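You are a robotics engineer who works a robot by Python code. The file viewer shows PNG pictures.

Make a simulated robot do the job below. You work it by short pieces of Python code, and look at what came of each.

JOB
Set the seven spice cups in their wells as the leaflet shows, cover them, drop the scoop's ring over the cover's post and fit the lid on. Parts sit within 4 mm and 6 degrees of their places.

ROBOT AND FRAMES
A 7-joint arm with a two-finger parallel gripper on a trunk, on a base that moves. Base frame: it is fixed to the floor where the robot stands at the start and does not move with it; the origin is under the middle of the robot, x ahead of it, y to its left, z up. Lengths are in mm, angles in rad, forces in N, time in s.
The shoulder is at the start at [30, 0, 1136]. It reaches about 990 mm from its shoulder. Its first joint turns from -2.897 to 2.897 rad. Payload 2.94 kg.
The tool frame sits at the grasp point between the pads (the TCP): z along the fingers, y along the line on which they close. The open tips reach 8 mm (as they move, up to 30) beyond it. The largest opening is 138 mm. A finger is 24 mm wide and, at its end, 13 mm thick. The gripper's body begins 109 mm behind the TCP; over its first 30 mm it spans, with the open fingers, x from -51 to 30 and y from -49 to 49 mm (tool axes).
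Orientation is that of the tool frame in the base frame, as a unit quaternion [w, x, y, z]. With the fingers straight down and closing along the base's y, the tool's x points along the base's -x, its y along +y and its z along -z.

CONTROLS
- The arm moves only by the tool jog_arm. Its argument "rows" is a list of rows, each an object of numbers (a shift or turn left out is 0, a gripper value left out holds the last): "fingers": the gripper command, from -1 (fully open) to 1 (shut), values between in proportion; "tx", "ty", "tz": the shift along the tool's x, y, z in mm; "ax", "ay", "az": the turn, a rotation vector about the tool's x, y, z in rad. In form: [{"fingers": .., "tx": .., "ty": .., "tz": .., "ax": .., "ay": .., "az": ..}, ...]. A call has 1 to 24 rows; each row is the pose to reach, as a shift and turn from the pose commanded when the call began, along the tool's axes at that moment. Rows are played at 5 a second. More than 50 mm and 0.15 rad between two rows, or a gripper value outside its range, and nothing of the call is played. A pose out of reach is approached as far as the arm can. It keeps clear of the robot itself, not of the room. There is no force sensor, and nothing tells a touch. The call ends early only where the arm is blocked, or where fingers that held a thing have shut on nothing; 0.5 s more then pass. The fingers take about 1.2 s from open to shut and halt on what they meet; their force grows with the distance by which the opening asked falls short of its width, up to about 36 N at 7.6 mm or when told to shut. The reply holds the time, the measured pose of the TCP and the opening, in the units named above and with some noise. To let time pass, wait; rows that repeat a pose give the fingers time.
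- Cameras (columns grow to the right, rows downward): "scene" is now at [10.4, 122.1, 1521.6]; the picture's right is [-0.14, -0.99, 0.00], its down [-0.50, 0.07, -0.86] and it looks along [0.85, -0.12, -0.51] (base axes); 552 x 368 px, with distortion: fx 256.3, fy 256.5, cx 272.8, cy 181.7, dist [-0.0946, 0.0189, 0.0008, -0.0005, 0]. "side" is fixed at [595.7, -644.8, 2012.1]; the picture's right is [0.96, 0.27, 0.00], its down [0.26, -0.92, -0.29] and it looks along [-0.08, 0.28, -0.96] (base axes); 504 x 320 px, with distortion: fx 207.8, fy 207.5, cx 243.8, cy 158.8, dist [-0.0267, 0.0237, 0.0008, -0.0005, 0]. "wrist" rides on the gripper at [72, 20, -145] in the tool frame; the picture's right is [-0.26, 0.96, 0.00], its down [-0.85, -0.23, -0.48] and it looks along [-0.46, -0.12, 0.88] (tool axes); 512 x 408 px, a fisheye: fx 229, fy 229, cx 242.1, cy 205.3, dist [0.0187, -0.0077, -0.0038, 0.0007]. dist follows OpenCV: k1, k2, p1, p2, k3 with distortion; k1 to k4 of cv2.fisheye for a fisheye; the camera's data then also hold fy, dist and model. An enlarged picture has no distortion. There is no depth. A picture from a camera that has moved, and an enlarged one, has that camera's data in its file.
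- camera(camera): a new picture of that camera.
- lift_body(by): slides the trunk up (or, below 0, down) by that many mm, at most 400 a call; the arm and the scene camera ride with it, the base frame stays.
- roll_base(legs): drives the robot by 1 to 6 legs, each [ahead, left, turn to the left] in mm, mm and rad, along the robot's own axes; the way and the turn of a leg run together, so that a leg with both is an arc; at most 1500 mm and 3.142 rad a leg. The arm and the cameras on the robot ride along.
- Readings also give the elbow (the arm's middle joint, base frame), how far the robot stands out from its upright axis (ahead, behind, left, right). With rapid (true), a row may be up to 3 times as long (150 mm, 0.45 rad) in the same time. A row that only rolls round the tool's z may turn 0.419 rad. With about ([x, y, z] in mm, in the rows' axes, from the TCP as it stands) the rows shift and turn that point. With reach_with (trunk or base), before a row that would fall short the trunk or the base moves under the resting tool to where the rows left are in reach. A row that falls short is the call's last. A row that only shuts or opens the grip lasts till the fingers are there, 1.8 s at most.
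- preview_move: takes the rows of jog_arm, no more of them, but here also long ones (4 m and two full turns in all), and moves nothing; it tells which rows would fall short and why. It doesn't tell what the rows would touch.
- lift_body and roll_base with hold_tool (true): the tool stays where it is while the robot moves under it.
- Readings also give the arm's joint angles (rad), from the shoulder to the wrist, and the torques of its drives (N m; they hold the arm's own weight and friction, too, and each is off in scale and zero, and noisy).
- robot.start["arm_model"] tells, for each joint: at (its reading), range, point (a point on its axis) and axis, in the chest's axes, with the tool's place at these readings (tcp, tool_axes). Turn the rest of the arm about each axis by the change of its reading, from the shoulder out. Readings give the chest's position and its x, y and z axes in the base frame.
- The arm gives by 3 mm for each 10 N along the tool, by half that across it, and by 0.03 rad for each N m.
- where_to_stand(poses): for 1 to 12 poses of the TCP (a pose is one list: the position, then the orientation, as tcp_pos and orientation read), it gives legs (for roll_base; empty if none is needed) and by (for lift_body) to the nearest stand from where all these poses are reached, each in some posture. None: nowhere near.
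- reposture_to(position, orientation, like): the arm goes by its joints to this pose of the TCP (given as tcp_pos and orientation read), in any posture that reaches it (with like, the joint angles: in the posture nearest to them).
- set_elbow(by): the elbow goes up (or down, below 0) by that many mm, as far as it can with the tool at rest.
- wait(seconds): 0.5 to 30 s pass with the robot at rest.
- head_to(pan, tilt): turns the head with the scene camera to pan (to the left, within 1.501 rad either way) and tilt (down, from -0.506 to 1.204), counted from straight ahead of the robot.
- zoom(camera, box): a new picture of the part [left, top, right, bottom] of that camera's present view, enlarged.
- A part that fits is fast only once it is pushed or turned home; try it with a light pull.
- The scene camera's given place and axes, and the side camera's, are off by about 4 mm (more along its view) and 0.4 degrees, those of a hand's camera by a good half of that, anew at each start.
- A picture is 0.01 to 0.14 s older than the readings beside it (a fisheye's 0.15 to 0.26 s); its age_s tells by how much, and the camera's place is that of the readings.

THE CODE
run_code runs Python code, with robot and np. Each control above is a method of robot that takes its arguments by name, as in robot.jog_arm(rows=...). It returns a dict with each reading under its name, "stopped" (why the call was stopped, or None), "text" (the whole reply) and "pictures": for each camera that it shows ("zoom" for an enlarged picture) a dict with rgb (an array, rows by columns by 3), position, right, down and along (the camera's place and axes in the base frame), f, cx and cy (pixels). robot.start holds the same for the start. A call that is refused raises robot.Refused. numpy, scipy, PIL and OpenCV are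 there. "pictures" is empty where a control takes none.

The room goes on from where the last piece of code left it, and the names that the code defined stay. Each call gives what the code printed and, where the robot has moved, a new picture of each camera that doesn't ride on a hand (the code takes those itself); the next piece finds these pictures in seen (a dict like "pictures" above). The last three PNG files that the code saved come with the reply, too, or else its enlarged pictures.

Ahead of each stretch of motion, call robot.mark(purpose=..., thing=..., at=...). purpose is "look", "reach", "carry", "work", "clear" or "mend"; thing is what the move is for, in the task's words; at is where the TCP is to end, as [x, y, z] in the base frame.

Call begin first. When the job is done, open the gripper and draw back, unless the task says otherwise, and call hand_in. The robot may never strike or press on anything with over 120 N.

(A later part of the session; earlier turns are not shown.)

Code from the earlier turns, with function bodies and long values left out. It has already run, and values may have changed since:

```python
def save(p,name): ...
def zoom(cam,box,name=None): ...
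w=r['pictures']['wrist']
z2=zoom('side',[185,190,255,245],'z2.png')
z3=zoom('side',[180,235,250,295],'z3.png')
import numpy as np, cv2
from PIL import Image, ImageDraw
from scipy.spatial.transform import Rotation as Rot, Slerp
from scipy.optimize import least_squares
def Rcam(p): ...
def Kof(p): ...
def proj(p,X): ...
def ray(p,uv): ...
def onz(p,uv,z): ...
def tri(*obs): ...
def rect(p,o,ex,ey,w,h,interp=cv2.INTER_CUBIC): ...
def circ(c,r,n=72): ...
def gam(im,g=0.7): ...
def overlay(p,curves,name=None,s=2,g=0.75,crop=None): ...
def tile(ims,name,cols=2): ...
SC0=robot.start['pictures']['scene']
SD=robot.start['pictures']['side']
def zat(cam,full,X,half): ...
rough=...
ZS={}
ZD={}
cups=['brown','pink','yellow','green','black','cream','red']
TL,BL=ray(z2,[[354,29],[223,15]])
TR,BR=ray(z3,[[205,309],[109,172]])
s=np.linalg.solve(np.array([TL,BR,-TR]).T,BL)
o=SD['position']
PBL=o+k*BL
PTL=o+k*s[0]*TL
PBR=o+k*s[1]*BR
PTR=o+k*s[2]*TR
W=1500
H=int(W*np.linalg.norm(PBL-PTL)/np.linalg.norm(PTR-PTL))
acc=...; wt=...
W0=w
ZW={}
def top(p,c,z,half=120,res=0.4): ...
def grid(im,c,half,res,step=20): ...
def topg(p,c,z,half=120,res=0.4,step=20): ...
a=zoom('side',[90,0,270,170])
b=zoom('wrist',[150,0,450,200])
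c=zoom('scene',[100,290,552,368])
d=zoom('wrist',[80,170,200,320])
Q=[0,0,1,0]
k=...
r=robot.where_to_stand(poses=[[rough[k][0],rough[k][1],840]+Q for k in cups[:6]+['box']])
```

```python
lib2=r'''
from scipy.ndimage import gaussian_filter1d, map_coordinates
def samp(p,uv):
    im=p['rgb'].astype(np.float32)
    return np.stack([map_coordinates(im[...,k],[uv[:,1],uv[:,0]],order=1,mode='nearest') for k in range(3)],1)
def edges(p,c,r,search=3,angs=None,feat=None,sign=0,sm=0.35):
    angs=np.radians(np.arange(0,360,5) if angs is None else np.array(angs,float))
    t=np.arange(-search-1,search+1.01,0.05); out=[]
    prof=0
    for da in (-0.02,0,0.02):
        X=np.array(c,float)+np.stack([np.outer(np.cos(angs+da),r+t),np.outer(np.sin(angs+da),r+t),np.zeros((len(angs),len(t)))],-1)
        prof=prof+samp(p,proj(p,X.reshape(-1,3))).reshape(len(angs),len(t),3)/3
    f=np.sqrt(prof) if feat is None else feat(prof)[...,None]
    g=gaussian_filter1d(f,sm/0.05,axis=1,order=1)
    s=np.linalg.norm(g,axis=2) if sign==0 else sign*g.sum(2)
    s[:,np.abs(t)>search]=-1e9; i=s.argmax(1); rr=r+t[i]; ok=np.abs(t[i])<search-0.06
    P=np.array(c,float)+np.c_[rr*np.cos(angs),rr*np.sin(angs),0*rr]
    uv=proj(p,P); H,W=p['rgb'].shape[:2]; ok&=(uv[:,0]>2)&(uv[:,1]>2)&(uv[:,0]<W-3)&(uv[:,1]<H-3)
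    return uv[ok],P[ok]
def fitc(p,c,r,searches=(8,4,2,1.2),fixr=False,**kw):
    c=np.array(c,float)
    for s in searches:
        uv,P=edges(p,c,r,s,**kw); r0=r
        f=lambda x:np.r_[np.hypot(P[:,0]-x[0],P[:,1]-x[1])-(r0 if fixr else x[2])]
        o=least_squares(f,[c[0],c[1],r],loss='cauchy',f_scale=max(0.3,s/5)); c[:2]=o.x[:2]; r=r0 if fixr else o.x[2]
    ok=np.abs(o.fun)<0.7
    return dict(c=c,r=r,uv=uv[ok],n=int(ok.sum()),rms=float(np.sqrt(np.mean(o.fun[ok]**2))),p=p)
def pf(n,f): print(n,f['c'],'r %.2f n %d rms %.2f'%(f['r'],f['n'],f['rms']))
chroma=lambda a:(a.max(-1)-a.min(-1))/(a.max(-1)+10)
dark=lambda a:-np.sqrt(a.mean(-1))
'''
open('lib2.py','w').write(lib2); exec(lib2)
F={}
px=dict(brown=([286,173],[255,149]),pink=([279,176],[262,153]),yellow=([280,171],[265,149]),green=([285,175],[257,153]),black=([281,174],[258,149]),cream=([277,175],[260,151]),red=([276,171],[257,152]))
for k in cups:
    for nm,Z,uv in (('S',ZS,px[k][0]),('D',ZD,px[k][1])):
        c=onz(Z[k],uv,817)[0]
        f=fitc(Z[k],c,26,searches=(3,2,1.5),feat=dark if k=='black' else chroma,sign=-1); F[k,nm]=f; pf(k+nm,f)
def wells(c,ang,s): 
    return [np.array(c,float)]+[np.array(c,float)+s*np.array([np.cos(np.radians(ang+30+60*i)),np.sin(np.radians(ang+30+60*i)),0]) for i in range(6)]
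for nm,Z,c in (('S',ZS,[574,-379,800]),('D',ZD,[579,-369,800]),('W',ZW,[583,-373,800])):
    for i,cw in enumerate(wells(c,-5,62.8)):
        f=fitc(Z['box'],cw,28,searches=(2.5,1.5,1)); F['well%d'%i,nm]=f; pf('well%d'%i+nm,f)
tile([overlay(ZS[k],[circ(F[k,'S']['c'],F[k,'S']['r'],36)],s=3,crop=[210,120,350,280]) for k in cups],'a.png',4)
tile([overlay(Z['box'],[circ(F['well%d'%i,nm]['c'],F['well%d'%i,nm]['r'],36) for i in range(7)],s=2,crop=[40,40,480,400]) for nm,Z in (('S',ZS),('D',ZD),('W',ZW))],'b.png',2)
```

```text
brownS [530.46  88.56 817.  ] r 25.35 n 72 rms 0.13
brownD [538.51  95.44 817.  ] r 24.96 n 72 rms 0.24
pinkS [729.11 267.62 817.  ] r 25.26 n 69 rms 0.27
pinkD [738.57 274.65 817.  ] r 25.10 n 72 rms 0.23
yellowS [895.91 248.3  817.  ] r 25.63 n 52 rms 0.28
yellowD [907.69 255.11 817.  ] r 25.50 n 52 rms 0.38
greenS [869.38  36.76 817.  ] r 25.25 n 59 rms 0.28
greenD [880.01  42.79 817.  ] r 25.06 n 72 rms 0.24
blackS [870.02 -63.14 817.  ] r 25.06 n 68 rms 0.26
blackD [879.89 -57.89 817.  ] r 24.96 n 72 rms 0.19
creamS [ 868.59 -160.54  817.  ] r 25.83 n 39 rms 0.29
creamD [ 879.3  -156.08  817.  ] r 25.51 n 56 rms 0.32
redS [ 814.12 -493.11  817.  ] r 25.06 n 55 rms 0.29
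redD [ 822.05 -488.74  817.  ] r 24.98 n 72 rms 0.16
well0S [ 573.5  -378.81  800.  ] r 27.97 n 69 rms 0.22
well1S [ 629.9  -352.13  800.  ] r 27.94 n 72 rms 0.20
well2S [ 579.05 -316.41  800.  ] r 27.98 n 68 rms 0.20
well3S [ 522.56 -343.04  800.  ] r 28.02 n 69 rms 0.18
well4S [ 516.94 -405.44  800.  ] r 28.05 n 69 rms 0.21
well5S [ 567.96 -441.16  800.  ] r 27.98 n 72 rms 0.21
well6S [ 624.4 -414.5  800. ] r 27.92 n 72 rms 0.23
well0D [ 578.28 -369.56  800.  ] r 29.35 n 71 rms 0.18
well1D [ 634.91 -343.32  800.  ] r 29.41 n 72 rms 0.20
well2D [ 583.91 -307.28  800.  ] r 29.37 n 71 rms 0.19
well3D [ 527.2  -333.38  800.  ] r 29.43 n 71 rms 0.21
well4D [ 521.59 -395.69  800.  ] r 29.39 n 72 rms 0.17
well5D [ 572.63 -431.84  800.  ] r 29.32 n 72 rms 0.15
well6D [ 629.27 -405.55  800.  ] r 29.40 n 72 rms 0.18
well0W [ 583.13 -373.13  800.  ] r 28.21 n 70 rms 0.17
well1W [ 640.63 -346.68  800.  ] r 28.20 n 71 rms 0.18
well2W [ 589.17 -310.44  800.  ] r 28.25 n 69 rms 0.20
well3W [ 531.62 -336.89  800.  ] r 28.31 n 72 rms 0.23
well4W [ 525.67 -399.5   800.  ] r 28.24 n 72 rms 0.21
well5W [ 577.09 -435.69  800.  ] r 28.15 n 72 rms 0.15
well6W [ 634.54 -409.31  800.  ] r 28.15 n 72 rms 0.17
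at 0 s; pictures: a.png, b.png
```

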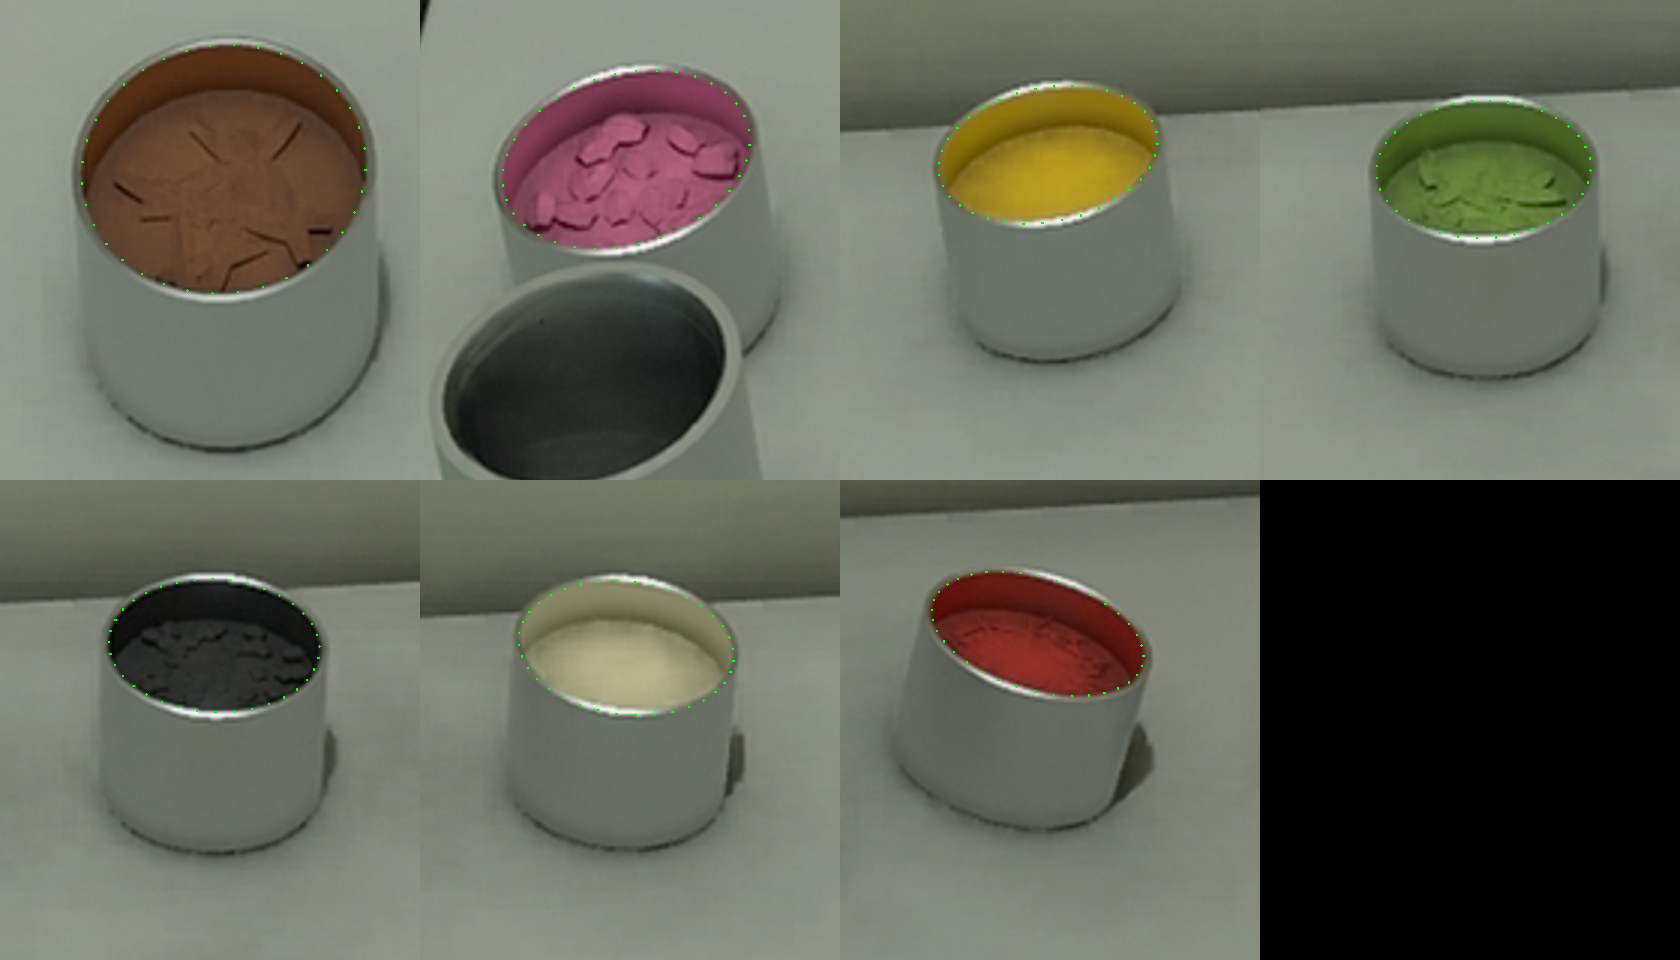

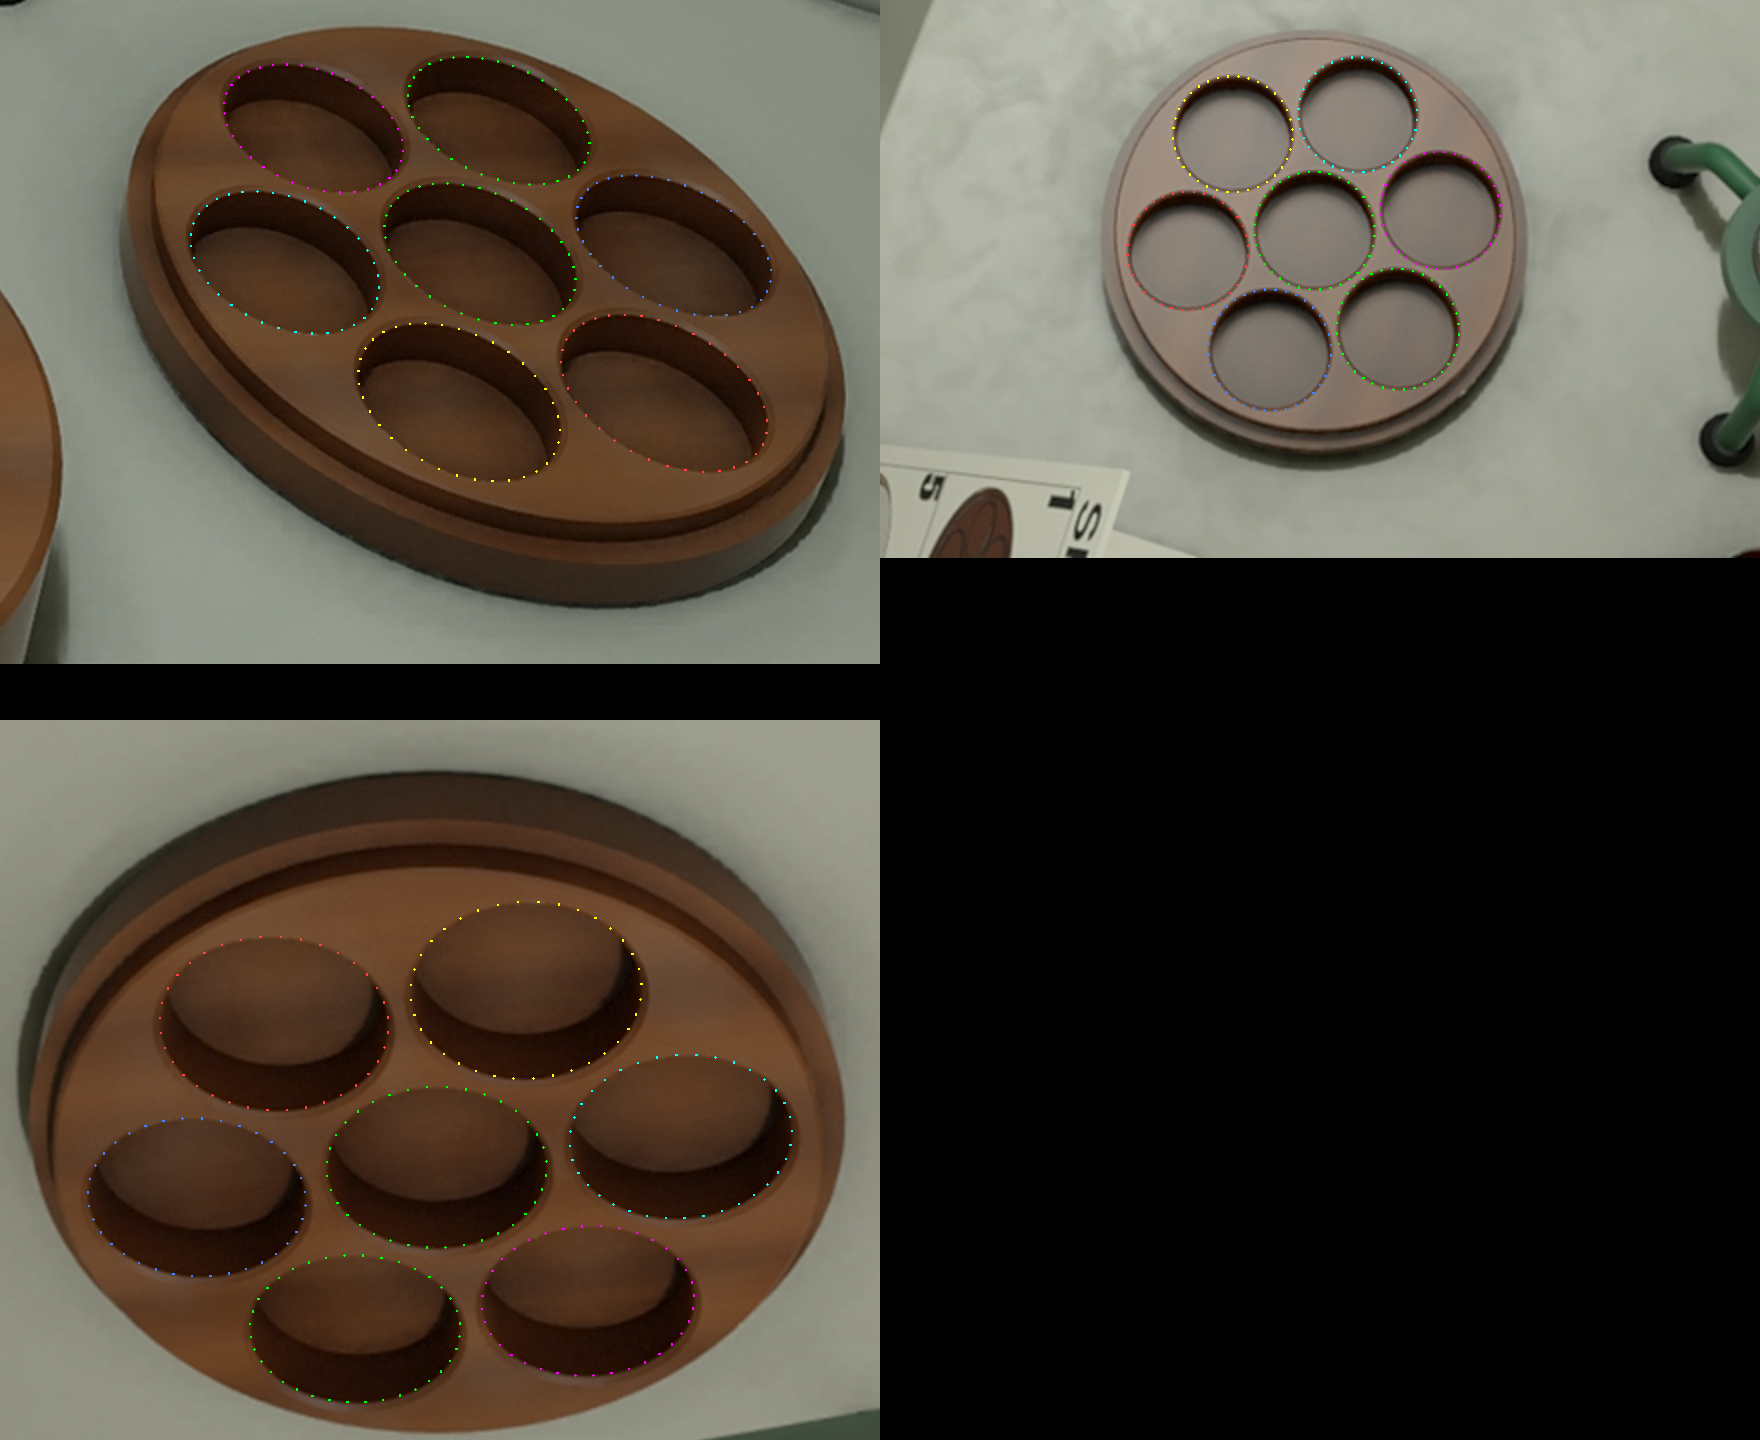

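```python
tile([topg(ZS['cover'],rough['cover'],780,110,.4),topg(ZD['cover'],rough['cover'],780,110,.4),topg(ZS['lid'],rough['lid'],845,125,.45),topg(ZD['lid'],rough['lid'],845,125,.45)],'a.png',2)
tile([topg(p,[700,-172],785,60,.2,10) for p in (ZS['scoop'],ZD['scoop'],ZW['scoop'])],'b.png',3)
def crop(p,b,s=4,g=.7): 
    im=Image.fromarray(gam(p['rgb'],g)).crop(b); return im.resize((im.width*s,im.height*s),Image.BICUBIC)
tile([crop(ZS['scoop'],[190,110,370,210]),crop(ZW['scoop'],[135,205,315,305]),crop(ZS['cover'],[190,130,370,230]),crop(ZW['scoop'],[270,75,450,175])],'c.png')
```

```text
at 0 s; pictures: a.png, b.png, c.png
```

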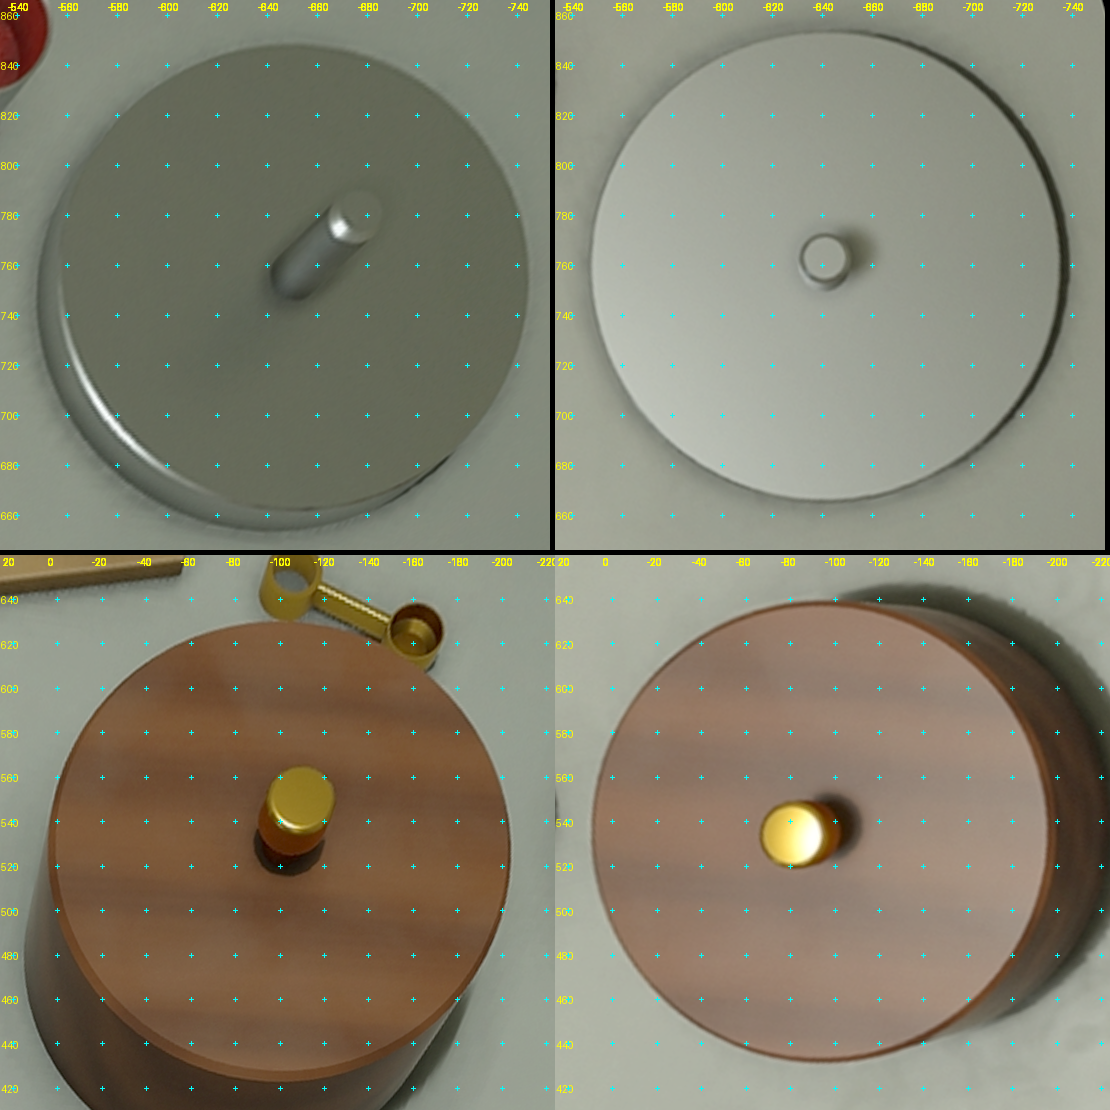

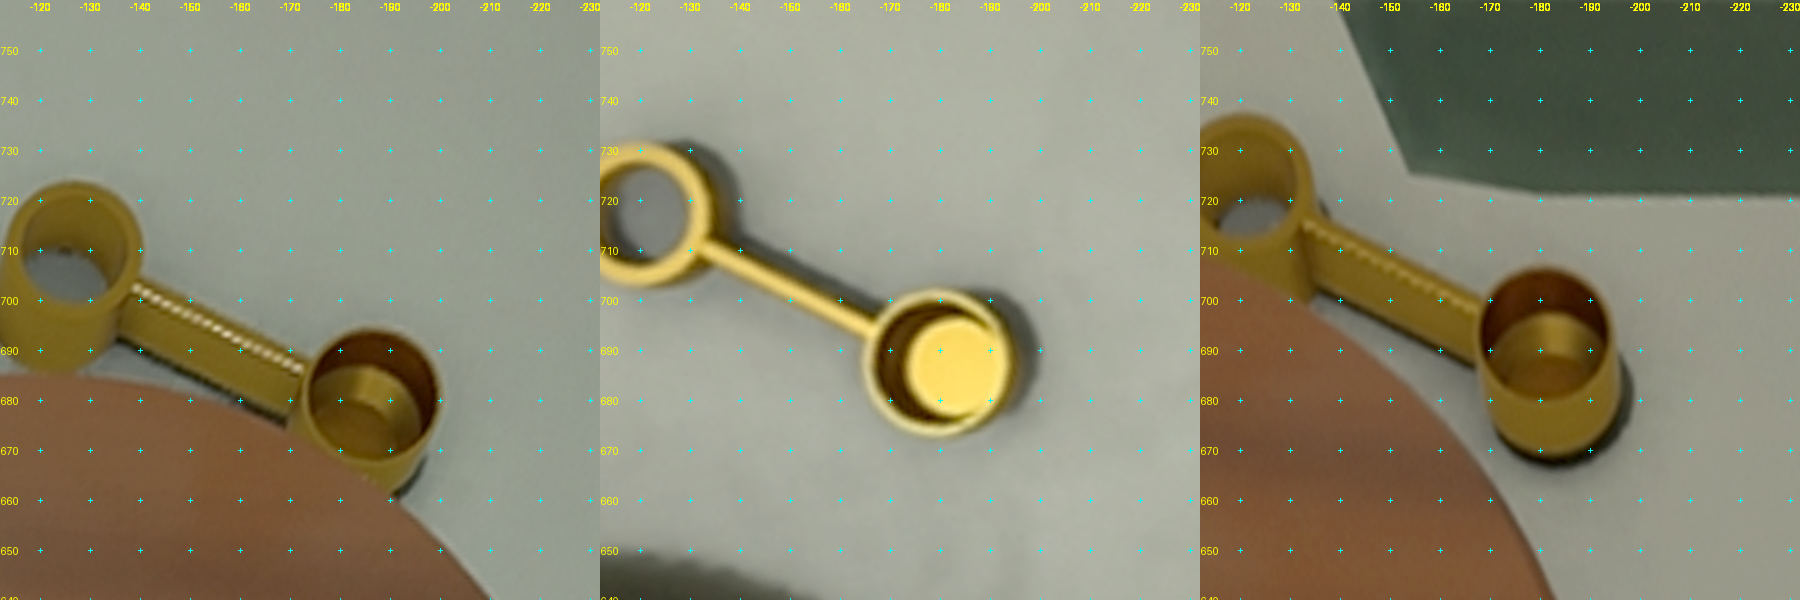

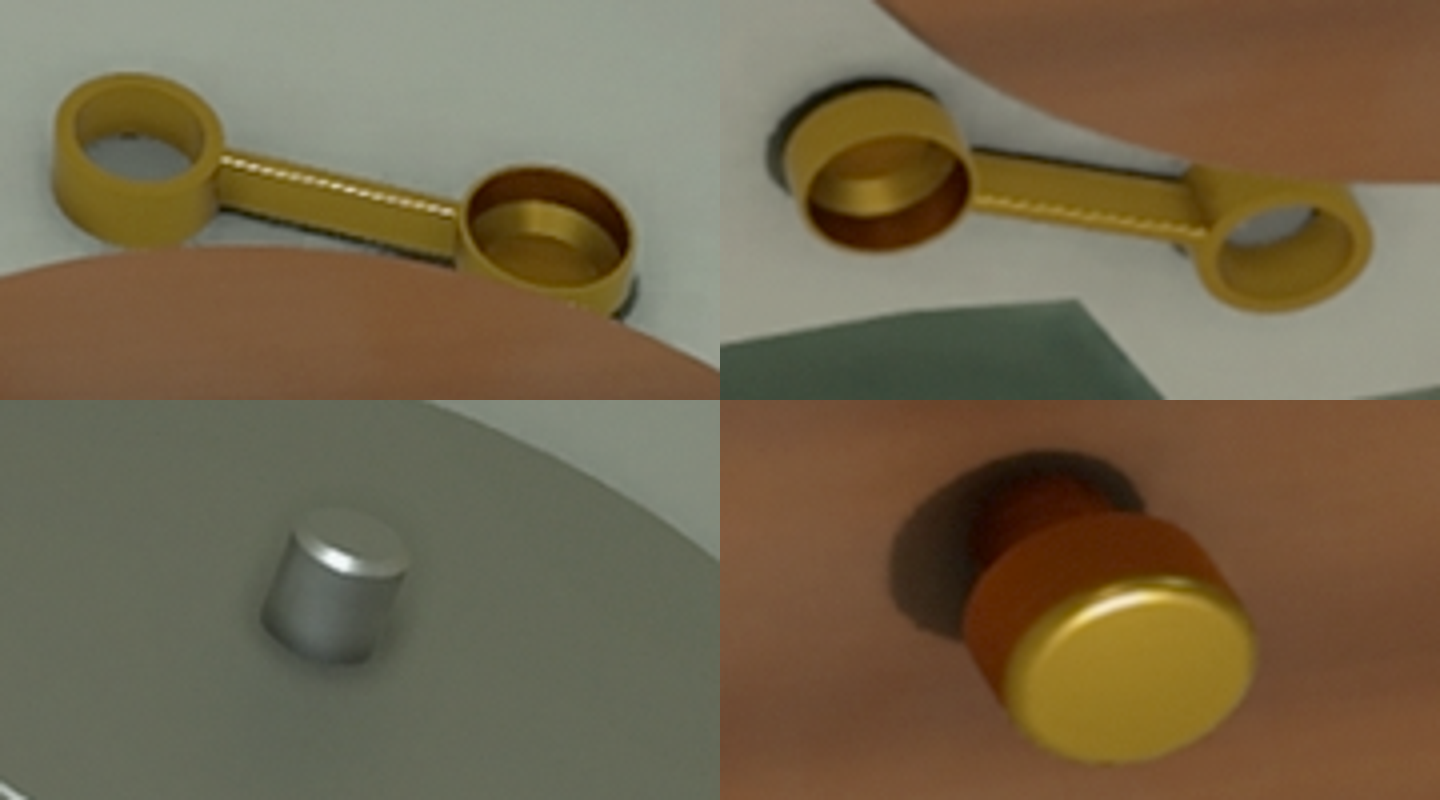

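```python
lib3=r'''
PAR={}; PRI={}; OBS=[]
def par(n,v,s=100.):
    if n not in PAR: PAR[n]=np.atleast_1d(np.array(v,float)).copy(); PRI[n]=(PAR[n].copy(),np.ones(len(PAR[n]))*s)
for n,sp,sa in (('S',[3,3,5],.005),('D',[3,3,5],.005),('W',[1.8,1.8,3],.003)): par('cam'+n,np.zeros(6),np.array(sp+[sa]*3))
def corr(p,cam,shot=None,P=None):
    P=PAR if P is None else P
    e=P['cam'+cam].copy()
    if shot and 'shot'+cam+shot in P: e=e+P['shot'+cam+shot]
    R=Rcam(p); R2=Rot.from_rotvec(e[3:]).as_matrix().T@R
    return dict(p,position=np.array(p['position'])+e[:3]@R,right=R2[0],down=R2[1],along=R2[2])
def addobs(name,p,cam,shot,uv,model,sig=.25):
    if len(uv)<6: return
    if cam!='D': par('shot'+cam+shot,np.zeros(6),np.array([.4]*3+[.0008]*3))
    uv=uv[np.linspace(0,len(uv)-1,min(len(uv),16)).astype(int)]
    OBS[:]=[o for o in OBS if (o[0],o[2],o[3])!=(name,cam,shot)]
    OBS.append((name,{k:v for k,v in p.items() if k!='rgb'},cam,shot,uv,model,sig))
def oneres(o,P):
    name,p,cam,shot,uv,model,sig=o; c,r=model(P); X=onz(corr(p,cam,shot,P),uv,c[2])
    return (np.hypot(X[:,0]-c[0],X[:,1]-c[1])-r)/(sig*np.sqrt(len(uv)/4))
class Rec(dict):
    def __getitem__(s,k): s.used.add(k); return dict.__getitem__(s,k)
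SDV={}
def solve(show=None,it=4):
    names=list(PAR); idx={}; n=0
    for k in names: idx[k]=np.arange(n,n+len(PAR[k])); n+=len(PAR[k])
    for _ in range(it):
        H=np.zeros((n,n)); g=np.zeros(n); worst=[]
        for k in names:
            m,s=PRI[k]; H[idx[k],idx[k]]+=1/s**2; g[idx[k]]+=(PAR[k]-m)/s**2
        for o in OBS:
            rec=Rec(PAR); rec.used=set(); r=oneres(o,rec); J=[]; I=[]
            for k in rec.used:
                for j in range(len(PAR[k])):
                    Q=dict(PAR); Q[k]=PAR[k].copy(); Q[k][j]+=1e-5; J.append((oneres(o,Q)-r)/1e-5); I.append(idx[k][j])
            wt=1/np.sqrt(1+(r/1.5)**2); J=np.array(J)*wt; H[np.ix_(I,I)]+=J@J.T; g[I]+=J@(r*wt); worst.append((round(float(np.sqrt((r**2).sum()/4)*o[6]),2),o[0],o[2],o[3]))
        d=np.linalg.solve(H,-g)
        for k in names: PAR[k]=PAR[k]+d[idx[k]]
    C=np.linalg.inv(H)
    for k in names:
        SDV[k]=np.sqrt(np.diag(C)[idx[k]])
        if (show is None and not k.startswith('shot')) or (show and k in show):
            sc=np.array([1,1,1,1e3,1e3,1e3]) if len(PAR[k])==6 else 1
            print(k,PAR[k]*sc,'+-',SDV[k]*sc)
    print('worst',sorted(worst)[::-1][:4])
def m_cup(k): return lambda P:(np.r_[P[k],P['zrim']],P['rin'][0])
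def m_well(i,top=False): return lambda P:(wells(np.r_[P['box'][:2],P['box'][2]+(1.5 if top else 0)],P['boxang'][0],P['pitch'][0])[i],P['rwell'][1 if top else 0])
def m_free(k): return lambda P:(P[k][:3],P[k][3])
'''
open('lib3.py','w').write(lib3); exec(lib3)
par('zrim',817);par('rin',25);par('box',[578,-373,802]);par('boxang',-5);par('pitch',62.6);par('rwell',[28,29.4])
for k in cups:
    par(k,F[k,'D']['c'][:2])
    for nm in 'SD': addobs(k,F[k,nm]['p'],nm,'0',F[k,nm]['uv'],m_cup(k),.6 if k in('yellow','cream') else .3)
for nm in 'SDW':
    for i in range(7): f=F['well%d'%i,nm]; addobs('well%d'%i,f['p'],nm,'0',f['uv'],m_well(i,nm=='D'))
par('lid',[533,-98,845,101]); par('ring',[715,-122,789,14]); par('bowl',[686,-182,789,14]); par('cover',[758,-642,781,94])
for k,nm,p,c,r,kw in [('lid','S',ZS['lid'],[528,-100,845],101.5,dict(angs=range(100,260,5))),('lid','D',ZD['lid'],[536,-96,845],101.5,{}),('lid','W',ZW['lid'],[537,-94,845],102,dict(angs=range(-170,-60,4))),
   ('ring','S',ZS['scoop'],[710,-126.5,785],14,dict(angs=range(-80,60,5))),('ring','D',ZD['scoop'],[717.5,-120,785],14,{}),('ring','W',ZW['scoop'],[723.5,-120.5,785],14,dict(angs=range(-70,100,5))),
   ('bowl','S',ZS['scoop'],[680.5,-186.5,785],14,dict(angs=range(-100,50,5))),('bowl','D',ZD['scoop'],[687.5,-179,785],14,{}),('bowl','W',ZW['scoop'],[693,-181,785],14,dict(angs=range(-70,50,5))),
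   ('cover','S',ZS['cover'],[755,-651,780],94,dict(angs=range(-130,30,5))),('cover','D',ZD['cover'],[760,-641,780],94,{})]:
    if k=='lid' and nm!='D': kw=dict(angs=list(kw['angs'])+list(range(-60,40,5)))
    f=fitc(p,c,r,searches=(3,1.5,1) if r>50 else (1.2,.8),fixr=r<50,**kw); pf(k+nm,f); F[k,nm]=f; addobs(k,p,nm,'0',f['uv'],m_free(k),.6)
solve()
```

```text
lidS [ 529.25 -100.61  845.  ] r 101.37 n 47 rms 0.27
lidD [535.55 -93.61 845.  ] r 101.71 n 54 rms 0.09
lidW [539.21 -94.35 845.  ] r 102.88 n 41 rms 0.22
ringS [ 709.71 -126.7   785.  ] r 14.00 n 28 rms 0.12
ringD [ 717.21 -119.81  785.  ] r 14.00 n 70 rms 0.19
ringW [ 723.11 -120.57  785.  ] r 14.00 n 34 rms 0.13
bowlS [ 679.74 -185.81  785.  ] r 14.00 n 26 rms 0.29
bowlD [ 687.8  -179.79  785.  ] r 14.00 n 34 rms 0.23
bowlW [ 691.9  -180.49  785.  ] r 14.00 n 20 rms 0.20
coverS [ 754.61 -650.15  780.  ] r 94.02 n 32 rms 0.18
coverD [ 759.75 -641.24  780.  ] r 93.59 n 72 rms 0.20
camS [-1.09  1.66  3.8   6.91  1.02  1.33] +- [2.16 1.91 2.48 1.24 2.2  1.39]
camD [-0.34 -1.49 -0.07 -2.55 -3.07 -0.62] +- [2.35 2.3  3.76 1.41 1.83 2.23]
camW [-0.76  0.55 -1.04  0.86 -4.2  -2.3 ] +- [1.49 1.55 2.26 1.5  1.73 1.98]
zrim [822.06] +- [3.48]
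rin [25.02] +- [0.13]
box [ 574.9  -374.29  807.75] +- [2.54 1.86 3.46]
boxang [-5.17] +- [0.13]
pitch [61.98] +- [0.28]
rwell [27.79 29.13] +- [0.13 0.14]
brown [534.56  88.51] +- [2.55 2.3 ]
pink [733.31 266.33] +- [3.34 3.12]
yellow [901.14 246.92] +- [3.98 3.28]
green [874.13  36.34] +- [3.75 2.57]
black [874.43 -63.41] +- [3.71 2.35]
cream [ 873.7  -160.95] +- [3.69 2.23]
red [ 817.75 -491.65] +- [3.48 2.35]
lid [532.22 -99.38 850.52 101.05] +- [2.44 1.85 3.31 0.49]
ring [ 712.51 -125.71  791.47   13.95] +- [3.08 2.04 3.61 0.28]
bowl [ 683.48 -184.61  790.37   14.02] +- [2.97 1.97 3.59 0.41]
cover [ 755.22 -643.8   789.19   92.87] +- [3.36 2.73 3.7  0.54]
worst [(0.78, 'cream', 'S', '0'), (0.63, 'yellow', 'S', '0'), (0.44, 'yellow', 'D', '0'), (0.38, 'cream', 'D', '0')]
at 0 s; pictures: none, as the robot has not moved
```

```python
def fitz(p,xy,z,r,angs,searches=(4,2,1),fixr=False,**kw):
    for s in searches:
        uv,P=edges(p,[xy[0],xy[1],z],r,s,angs=angs,**kw); r0=r
        def f(x):
            X=onz(p,uv,x[0]); return np.hypot(X[:,0]-xy[0],X[:,1]-xy[1])-(r0 if fixr else x[1])
        o=least_squares(f,[z,r],loss='cauchy',f_scale=.5); z=o.x[0]; r=r0 if fixr else o.x[1]
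    return dict(c=np.array([xy[0],xy[1],z]),r=r,n=len(uv),rms=float(np.sqrt(np.mean(o.fun**2))),uv=uv,p=p)
def facing(p,xy,half=70,back=False,step=4):
    d=np.array(p['position'][:2])-xy[:2]; a=np.degrees(np.arctan2(d[1],d[0]))+(180 if back else 0); return np.arange(a-half,a+half,step)
ims=[]
for k in ['brown','black','red']:
    p=corr(ZS[k],'S','0'); f=fitz(p,PAR[k],781,26,facing(p,PAR[k],50),fixr=True,feat=dark,sign=1); pf(k+' bottom',f)
    ims.append(overlay(p,[circ(f['c'],f['r'],36),circ(np.r_[PAR[k],PAR['zrim']],26.6,36)],s=4,crop=[210,120,350,280]))
tile(ims,'a.png',3); ims=[]
for p in (corr(ZS['box'],'S','0'),corr(ZW['box'],'W','0')):
    b=PAR['box']; L=[]
    for n,z,r,a,fx in [('floor',790,27.8,facing(p,b,55,True),True),('toprim',809,97,facing(p,b,80),False),('stepfoot',801,97,facing(p,b,80),False),('ledge',801,103,facing(p,b,80),False),('foot',781,103,facing(p,b,60),True),('farrim',809,97,facing(p,b,40,True),False)]:
        f=fitz(p,b,z,r,a,searches=(2.5,1.5,1),fixr=fx); pf(n,f); L.append(circ(f['c'],f['r']))
    ims.append(overlay(p,L,s=2,crop=[40,40,480,400]))
for p in (corr(ZS['lid'],'S','0'),):
    b=PAR['lid']; L=[]
    for n,z,r,a,fx in [('lidfoot',781,103,facing(p,b,60),True),('lidedge',849,103,facing(p,b,80),False),('knobtop',880,14.5,facing(p,b,80,True),False)]:
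        f=fitz(p,b,z,r,a,searches=(2.5,1.5,1),fixr=fx); pf(n,f); L.append(circ(f['c'],f['r']))
    ims.append(overlay(p,L,s=2,crop=[40,40,480,372]))
tile(ims,'b.png',2)
pS=corr(ZS['black'],'S','0'); print('table back',onz(pS,[[20,165],[530,147]],780))
pD=corr(ZD['yellow'],'D'); print('table back D',onz(pD,[[325,131],[285,318]],780))
print('front',onz(corr(SC0,'S'),[[173,351],[300,341],[440,326]],780))
print('tube top',tri((corr(ZS['pink'],'S','0'),[266,247]),(corr(ZD['pink'],'D'),[171,103])))
print('stand top',tri((corr(ZS['red'],'S','0'),[99,146]),(corr(ZD['cream'],'D'),[164,288])))
print('bottle',tri((corr(SC0,'S','0'),[156,201]),(corr(SD,'D'),[334,57])))
```

```text
brown bottom [534.56  88.51 780.16] r 26.00 n 25 rms 0.13
black bottom [874.43 -63.41 780.87] r 26.00 n 25 rms 0.21
red bottom [ 817.75 -491.65  781.18] r 26.00 n 25 rms 0.33
floor [ 574.9  -374.29  791.69] r 27.80 n 28 rms 0.10
toprim [ 574.9  -374.29  808.32] r 97.04 n 40 rms 0.07
stepfoot [ 574.9  -374.29  799.45] r 96.86 n 37 rms 0.14
ledge [ 574.9  -374.29  799.37] r 103.98 n 40 rms 0.15
foot [ 574.9  -374.29  779.04] r 103.00 n 28 rms 0.28
farrim [ 574.9  -374.29  809.38] r 95.73 n 20 rms 0.08
floor [ 574.9  -374.29  791.79] r 27.80 n 26 rms 0.12
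toprim [ 574.9  -374.29  808.24] r 96.95 n 37 rms 0.20
stepfoot [ 574.9  -374.29  803.01] r 99.32 n 36 rms 0.33
ledge [ 574.9  -374.29  799.39] r 103.97 n 39 rms 0.17
foot [ 574.9  -374.29  779.26] r 103.00 n 25 rms 0.24
farrim [ 574.9  -374.29  809.64] r 95.42 n 20 rms 0.11
lidfoot [532.22 -99.38 778.18] r 103.00 n 25 rms 0.30
lidedge [532.22 -99.38 847.46] r 103.89 n 40 rms 0.20
knobtop [532.22 -99.38 876.62] r 13.83 n 40 rms 0.27
table back [[ 966.41  120.07  780.  ]
 [ 932.18 -271.95  780.  ]]
table back D [[973.57 319.05 780.  ]
 [965.8   76.37 780.  ]]
front [[ 395.89  345.86  780.  ]
 [ 378.09   -7.14  780.  ]
 [ 345.17 -435.17  780.  ]]
tube top (array([621.32, 257.87, 877.26]), [0.6573956964351868, 0.6573956964349836])
stand top (array([ 801.86, -335.53,  874.05]), [0.42231277134369977, 0.42231277134356326])
bottle (array([869.14, 452.78, 970.46]), [1.1733820674386835, 1.1733820674386997])
at 0 s; pictures: a.png, b.png
```

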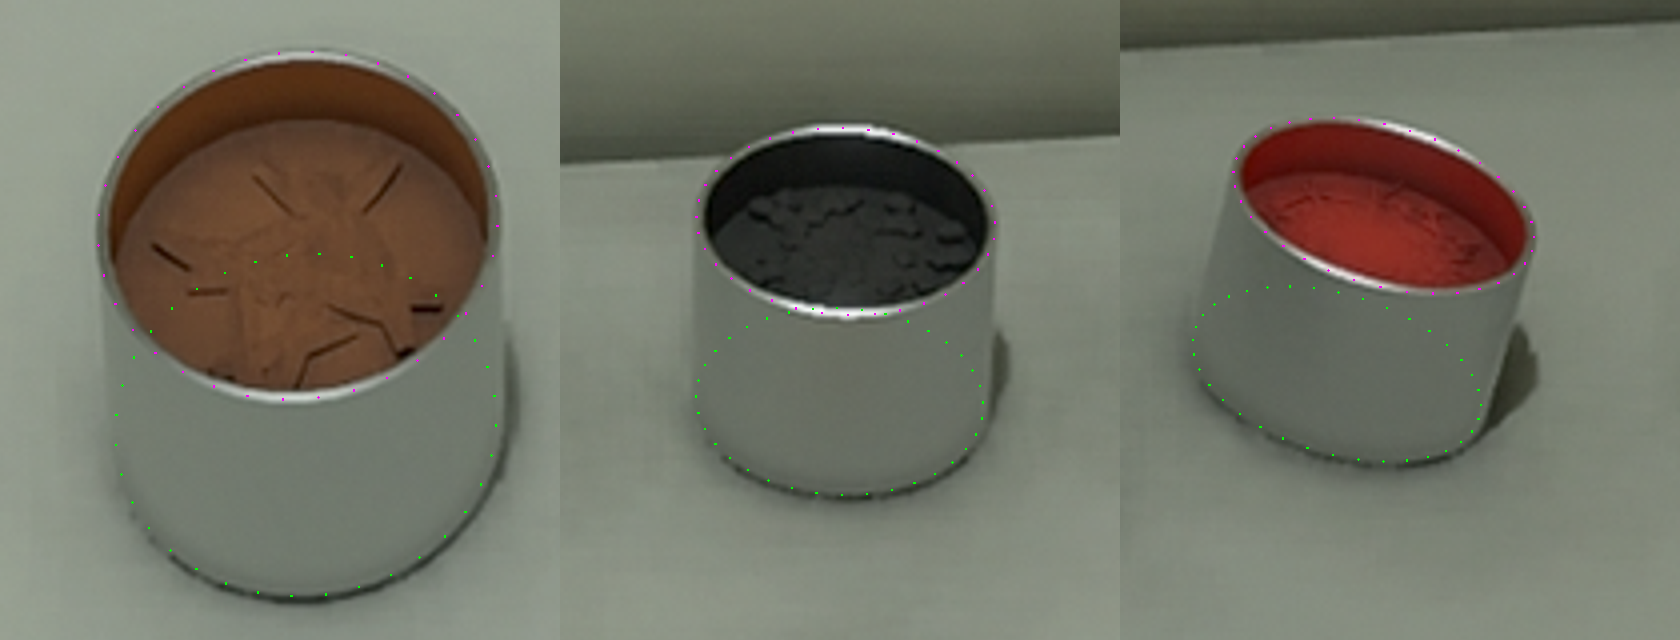

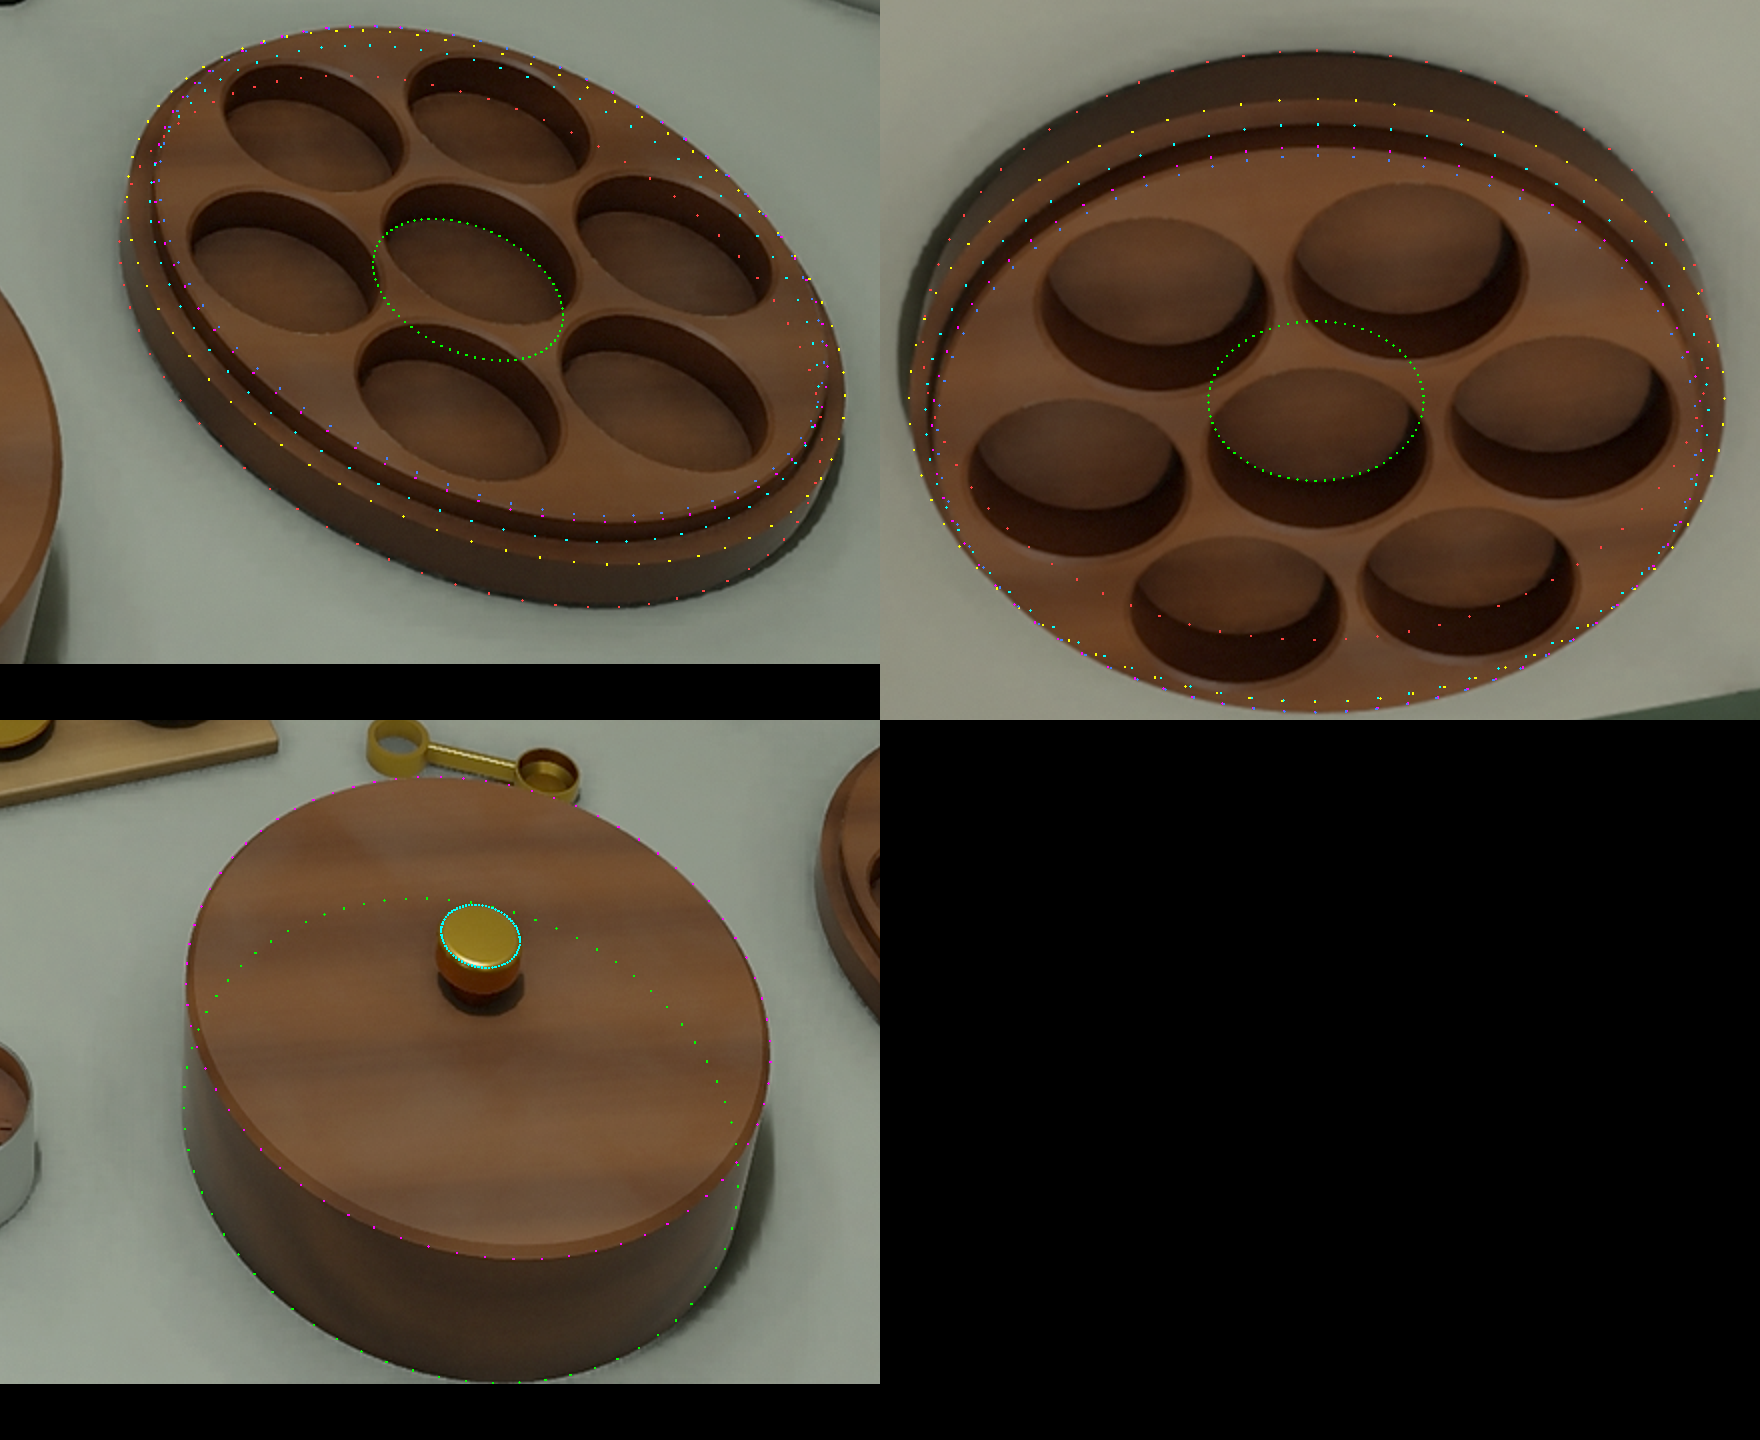

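```python
rs=[robot.camera(camera='wrist') for _ in range(5)]
print(rs[0].keys()); print(rs[0]['text'])
for r in rs: p=r['pictures']['wrist']; print(p['position'],p['along']*1000,r.get('tcp_pos'))
lib4=r'''
R0=np.diag([-1.,1,-1])
def RY(yaw): return Rot.from_euler('z',yaw,degrees=True).as_matrix()@R0
def q2R(q): return Rot.from_quat([q[1],q[2],q[3],q[0]]).as_matrix()
def fcmd(w): return float(np.clip(1-2*w/138,-1,1))
ST={}
def rounded(pts,rad):
    pts=[np.array(p,float) for p in pts]; out=[pts[0]]; n=len(pts)
    rad=list(rad) if np.ndim(rad) else [rad]*(n-2)
    for i in range(1,n-1):
        a,b,c=pts[i-1:i+2]; la=np.linalg.norm(a-b); lc=np.linalg.norm(c-b)
        ra=min(rad[i-1],la*(1 if i==1 else .5)); rc=min(rad[i-1],lc*(1 if i==n-2 else .5))
        A=b+(a-b)*ra/la; C=b+(c-b)*rc/lc
        for t in np.linspace(0,1,15): out.append((1-t)**2*A+2*t*(1-t)*b+t*t*C)
    out.append(pts[-1]); return np.array(out)
def plan(pts,R=None,w=None,rad=50,v=45,acc=13,dec=9,rspan=(.1,.85),wspan=(.1,.7)):
    C=rounded([ST['p']]+list(pts),rad); s=np.r_[0,np.cumsum(np.linalg.norm(np.diff(C,axis=0),axis=1))]; L=s[-1]
    ss=np.linspace(0,L,2001); m=(ss[1:]+ss[:-1])/2; vv=np.minimum(v,np.minimum(np.sqrt(2*acc*m),np.sqrt(2*dec*(L-m))))
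    T=np.r_[0,np.cumsum(np.diff(ss)/vv)]; R=ST['R'] if R is None else R
    rv=Rot.from_matrix(ST['R'].T@R).as_rotvec()
    n=max(int(np.ceil(T[-1])),int(np.ceil(np.linalg.norm(rv)*1.5/.14/(rspan[1]-rspan[0]))),1); out=[]
    sm=lambda u,sp:(lambda x:x*x*(3-2*x))(np.clip((u-sp[0])/(sp[1]-sp[0]),0,1))
    for i in range(1,n+1):
        si=np.interp(T[-1]*i/n,T,ss); p=np.array([np.interp(si,s,C[:,k]) for k in range(3)])
        out.append((p,ST['R']@Rot.from_rotvec(rv*sm(i/n,rspan)).as_matrix(),None if w is None or i/n<wspan[0] else w))
    return out
def torows(P):
    rows=[]
    for p,R,w in P:
        t=ST['R'].T@(p-ST['p']); a=Rot.from_matrix(ST['R'].T@R).as_rotvec()
        d=dict(zip(['tx','ty','tz','ax','ay','az'],map(float,np.r_[t,a])))
        if w is not None: d['fingers']=fcmd(w)
        rows.append(d)
    return rows
def report(r):
    ST['last']=r; e=Rot.from_matrix(q2R(r['orientation'])@ST['R'].T).as_rotvec()
    print('t',r['time_s'],'tcp',r['tcp_pos'],'err',np.array(r['tcp_pos'])-ST['p'],'mrad',e*1e3,'w',r['gripper_width'],'q',r['joint angles'],'stopped',r['stopped'])
def play(P):
    for i in range(0,len(P),24):
        Q=P[i:i+24]; r=robot.jog_arm(rows=torows(Q)); ST['p'],ST['R']=Q[-1][0].copy(),Q[-1][1].copy(); report(r)
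        if r['stopped'] or np.linalg.norm(np.array(r['tcp_pos'])-ST['p'])>8: print(r['text']); raise RuntimeError('stopped')
    return r
def griprow(P,w): return P+[((P[-1][0],P[-1][1],w) if P else (ST['p'],ST['R'],w))]
def prev(P): print(len(P),'rows:',robot.preview_move(rows=torows(P[:24]))['text'].replace('\n',' | '))
def mark(purpose,thing,at): robot.mark(purpose=purpose,thing=thing,at=[round(float(x),1) for x in at])
'''
open('lib4.py','w').write(lib4); exec(lib4)
ST.update(p=np.array(robot.start['tcp_pos']),R=q2R(robot.start['orientation']))
def qof(R): q=Rot.from_matrix(R).as_quat(); return [float(q[3]),*map(float,q[:3])]
Wl=wells(PAR['box'],PAR['boxang'][0],PAR['pitch'][0])
poses=[[*map(float,PAR[k]),z]+qof(RY(-5)) for k in ('yellow','cream','brown') for z in (830,960)]+[[*map(float,Wl[i][:2]),z]+qof(RY(y)) for i,y in ((5,-5),(6,-65),(3,-65)) for z in (840,960)]
print(robot.where_to_stand(poses=poses)['text'])
```

```text
dict_keys(['stopped', 'text', 'taken', 'pictures'])
taken
[ 126.8 -259.3 1259.2] [ 459.  -124.8 -879.7] None
[ 126.8 -259.3 1259.2] [ 459.  -124.8 -879.7] None
[ 126.8 -259.3 1259.2] [ 459.  -124.8 -879.7] None
[ 126.8 -259.3 1259.2] [ 459.  -124.8 -879.7] None
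[ 126.8 -259.3 1259.2] [ 459.  -124.8 -879.7] None
legs: [[225.0, 75.0, 0.0]]
by: 0.0
at 0 s; pictures: scene, side
```

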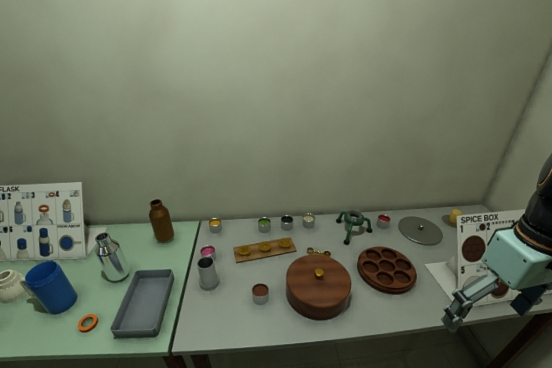

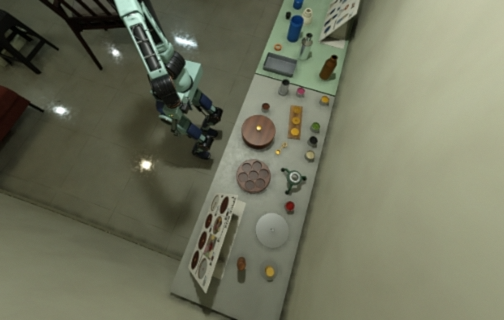

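```python
mark('reach','pink spice cup',[422,-202,1114])
r=robot.roll_base(legs=[[225,75,0]]); print(r['text']); ST.update(p=np.array(r['tcp_pos']),R=q2R(r['orientation']),last=r)
W1=robot.camera(camera='wrist')['pictures']['wrist']; save(W1,'w.png'); SC1=robot.camera(camera='scene')['pictures']['scene']
print({k:v for k,v in SC1.items() if k!='rgb'})
```

```text
time_s: 2.9
tcp_pos: [424.2, -204.0, 1116.2]
orientation: [0.0, 0.001, 1.0, -0.001]
gripper_width: 138.0
joint angles: [-0.122, -0.253, -0.997, 2.108, -0.229, 1.182, -0.771]
joint torques: [-0.27, -1.28, 1.96, -7.4, 0.02, 0.03, -0.05]
elbow: [187.3, 37.3, 1489.5]
trunk travel left (down, up): [-356.0, 98.0]
robot x, y, heading: [225.7, 76.3, -0.005]
stands out: [283.0, 283.0, 283.0, 371.0]
chest position: [226.7, 74.3, 1134.1]
chest axes: [[1.0, -0.0009, -0.0003], [0.0009, 1.0, 0.0001], [0.0003, -0.0001, 1.0]]
head pan, tilt: [-0.141, 0.531]
{'position': array([ 236.6,  196.6, 1521.1]), 'right': array([-0.14, -0.99,  0.  ]), 'down': array([-0.5 ,  0.07, -0.86]), 'along': array([ 0.85, -0.12, -0.51]), 'f': 256.3, 'cx': 272.8, 'cy': 181.7, 'fy': 256.5, 'dist': array([-0.09,  0.02,  0.  , -0.  ,  0.  ]), 'model': 'radial', 'age_s': 0.043}
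at 3 s; pictures: scene, side, w.png
```

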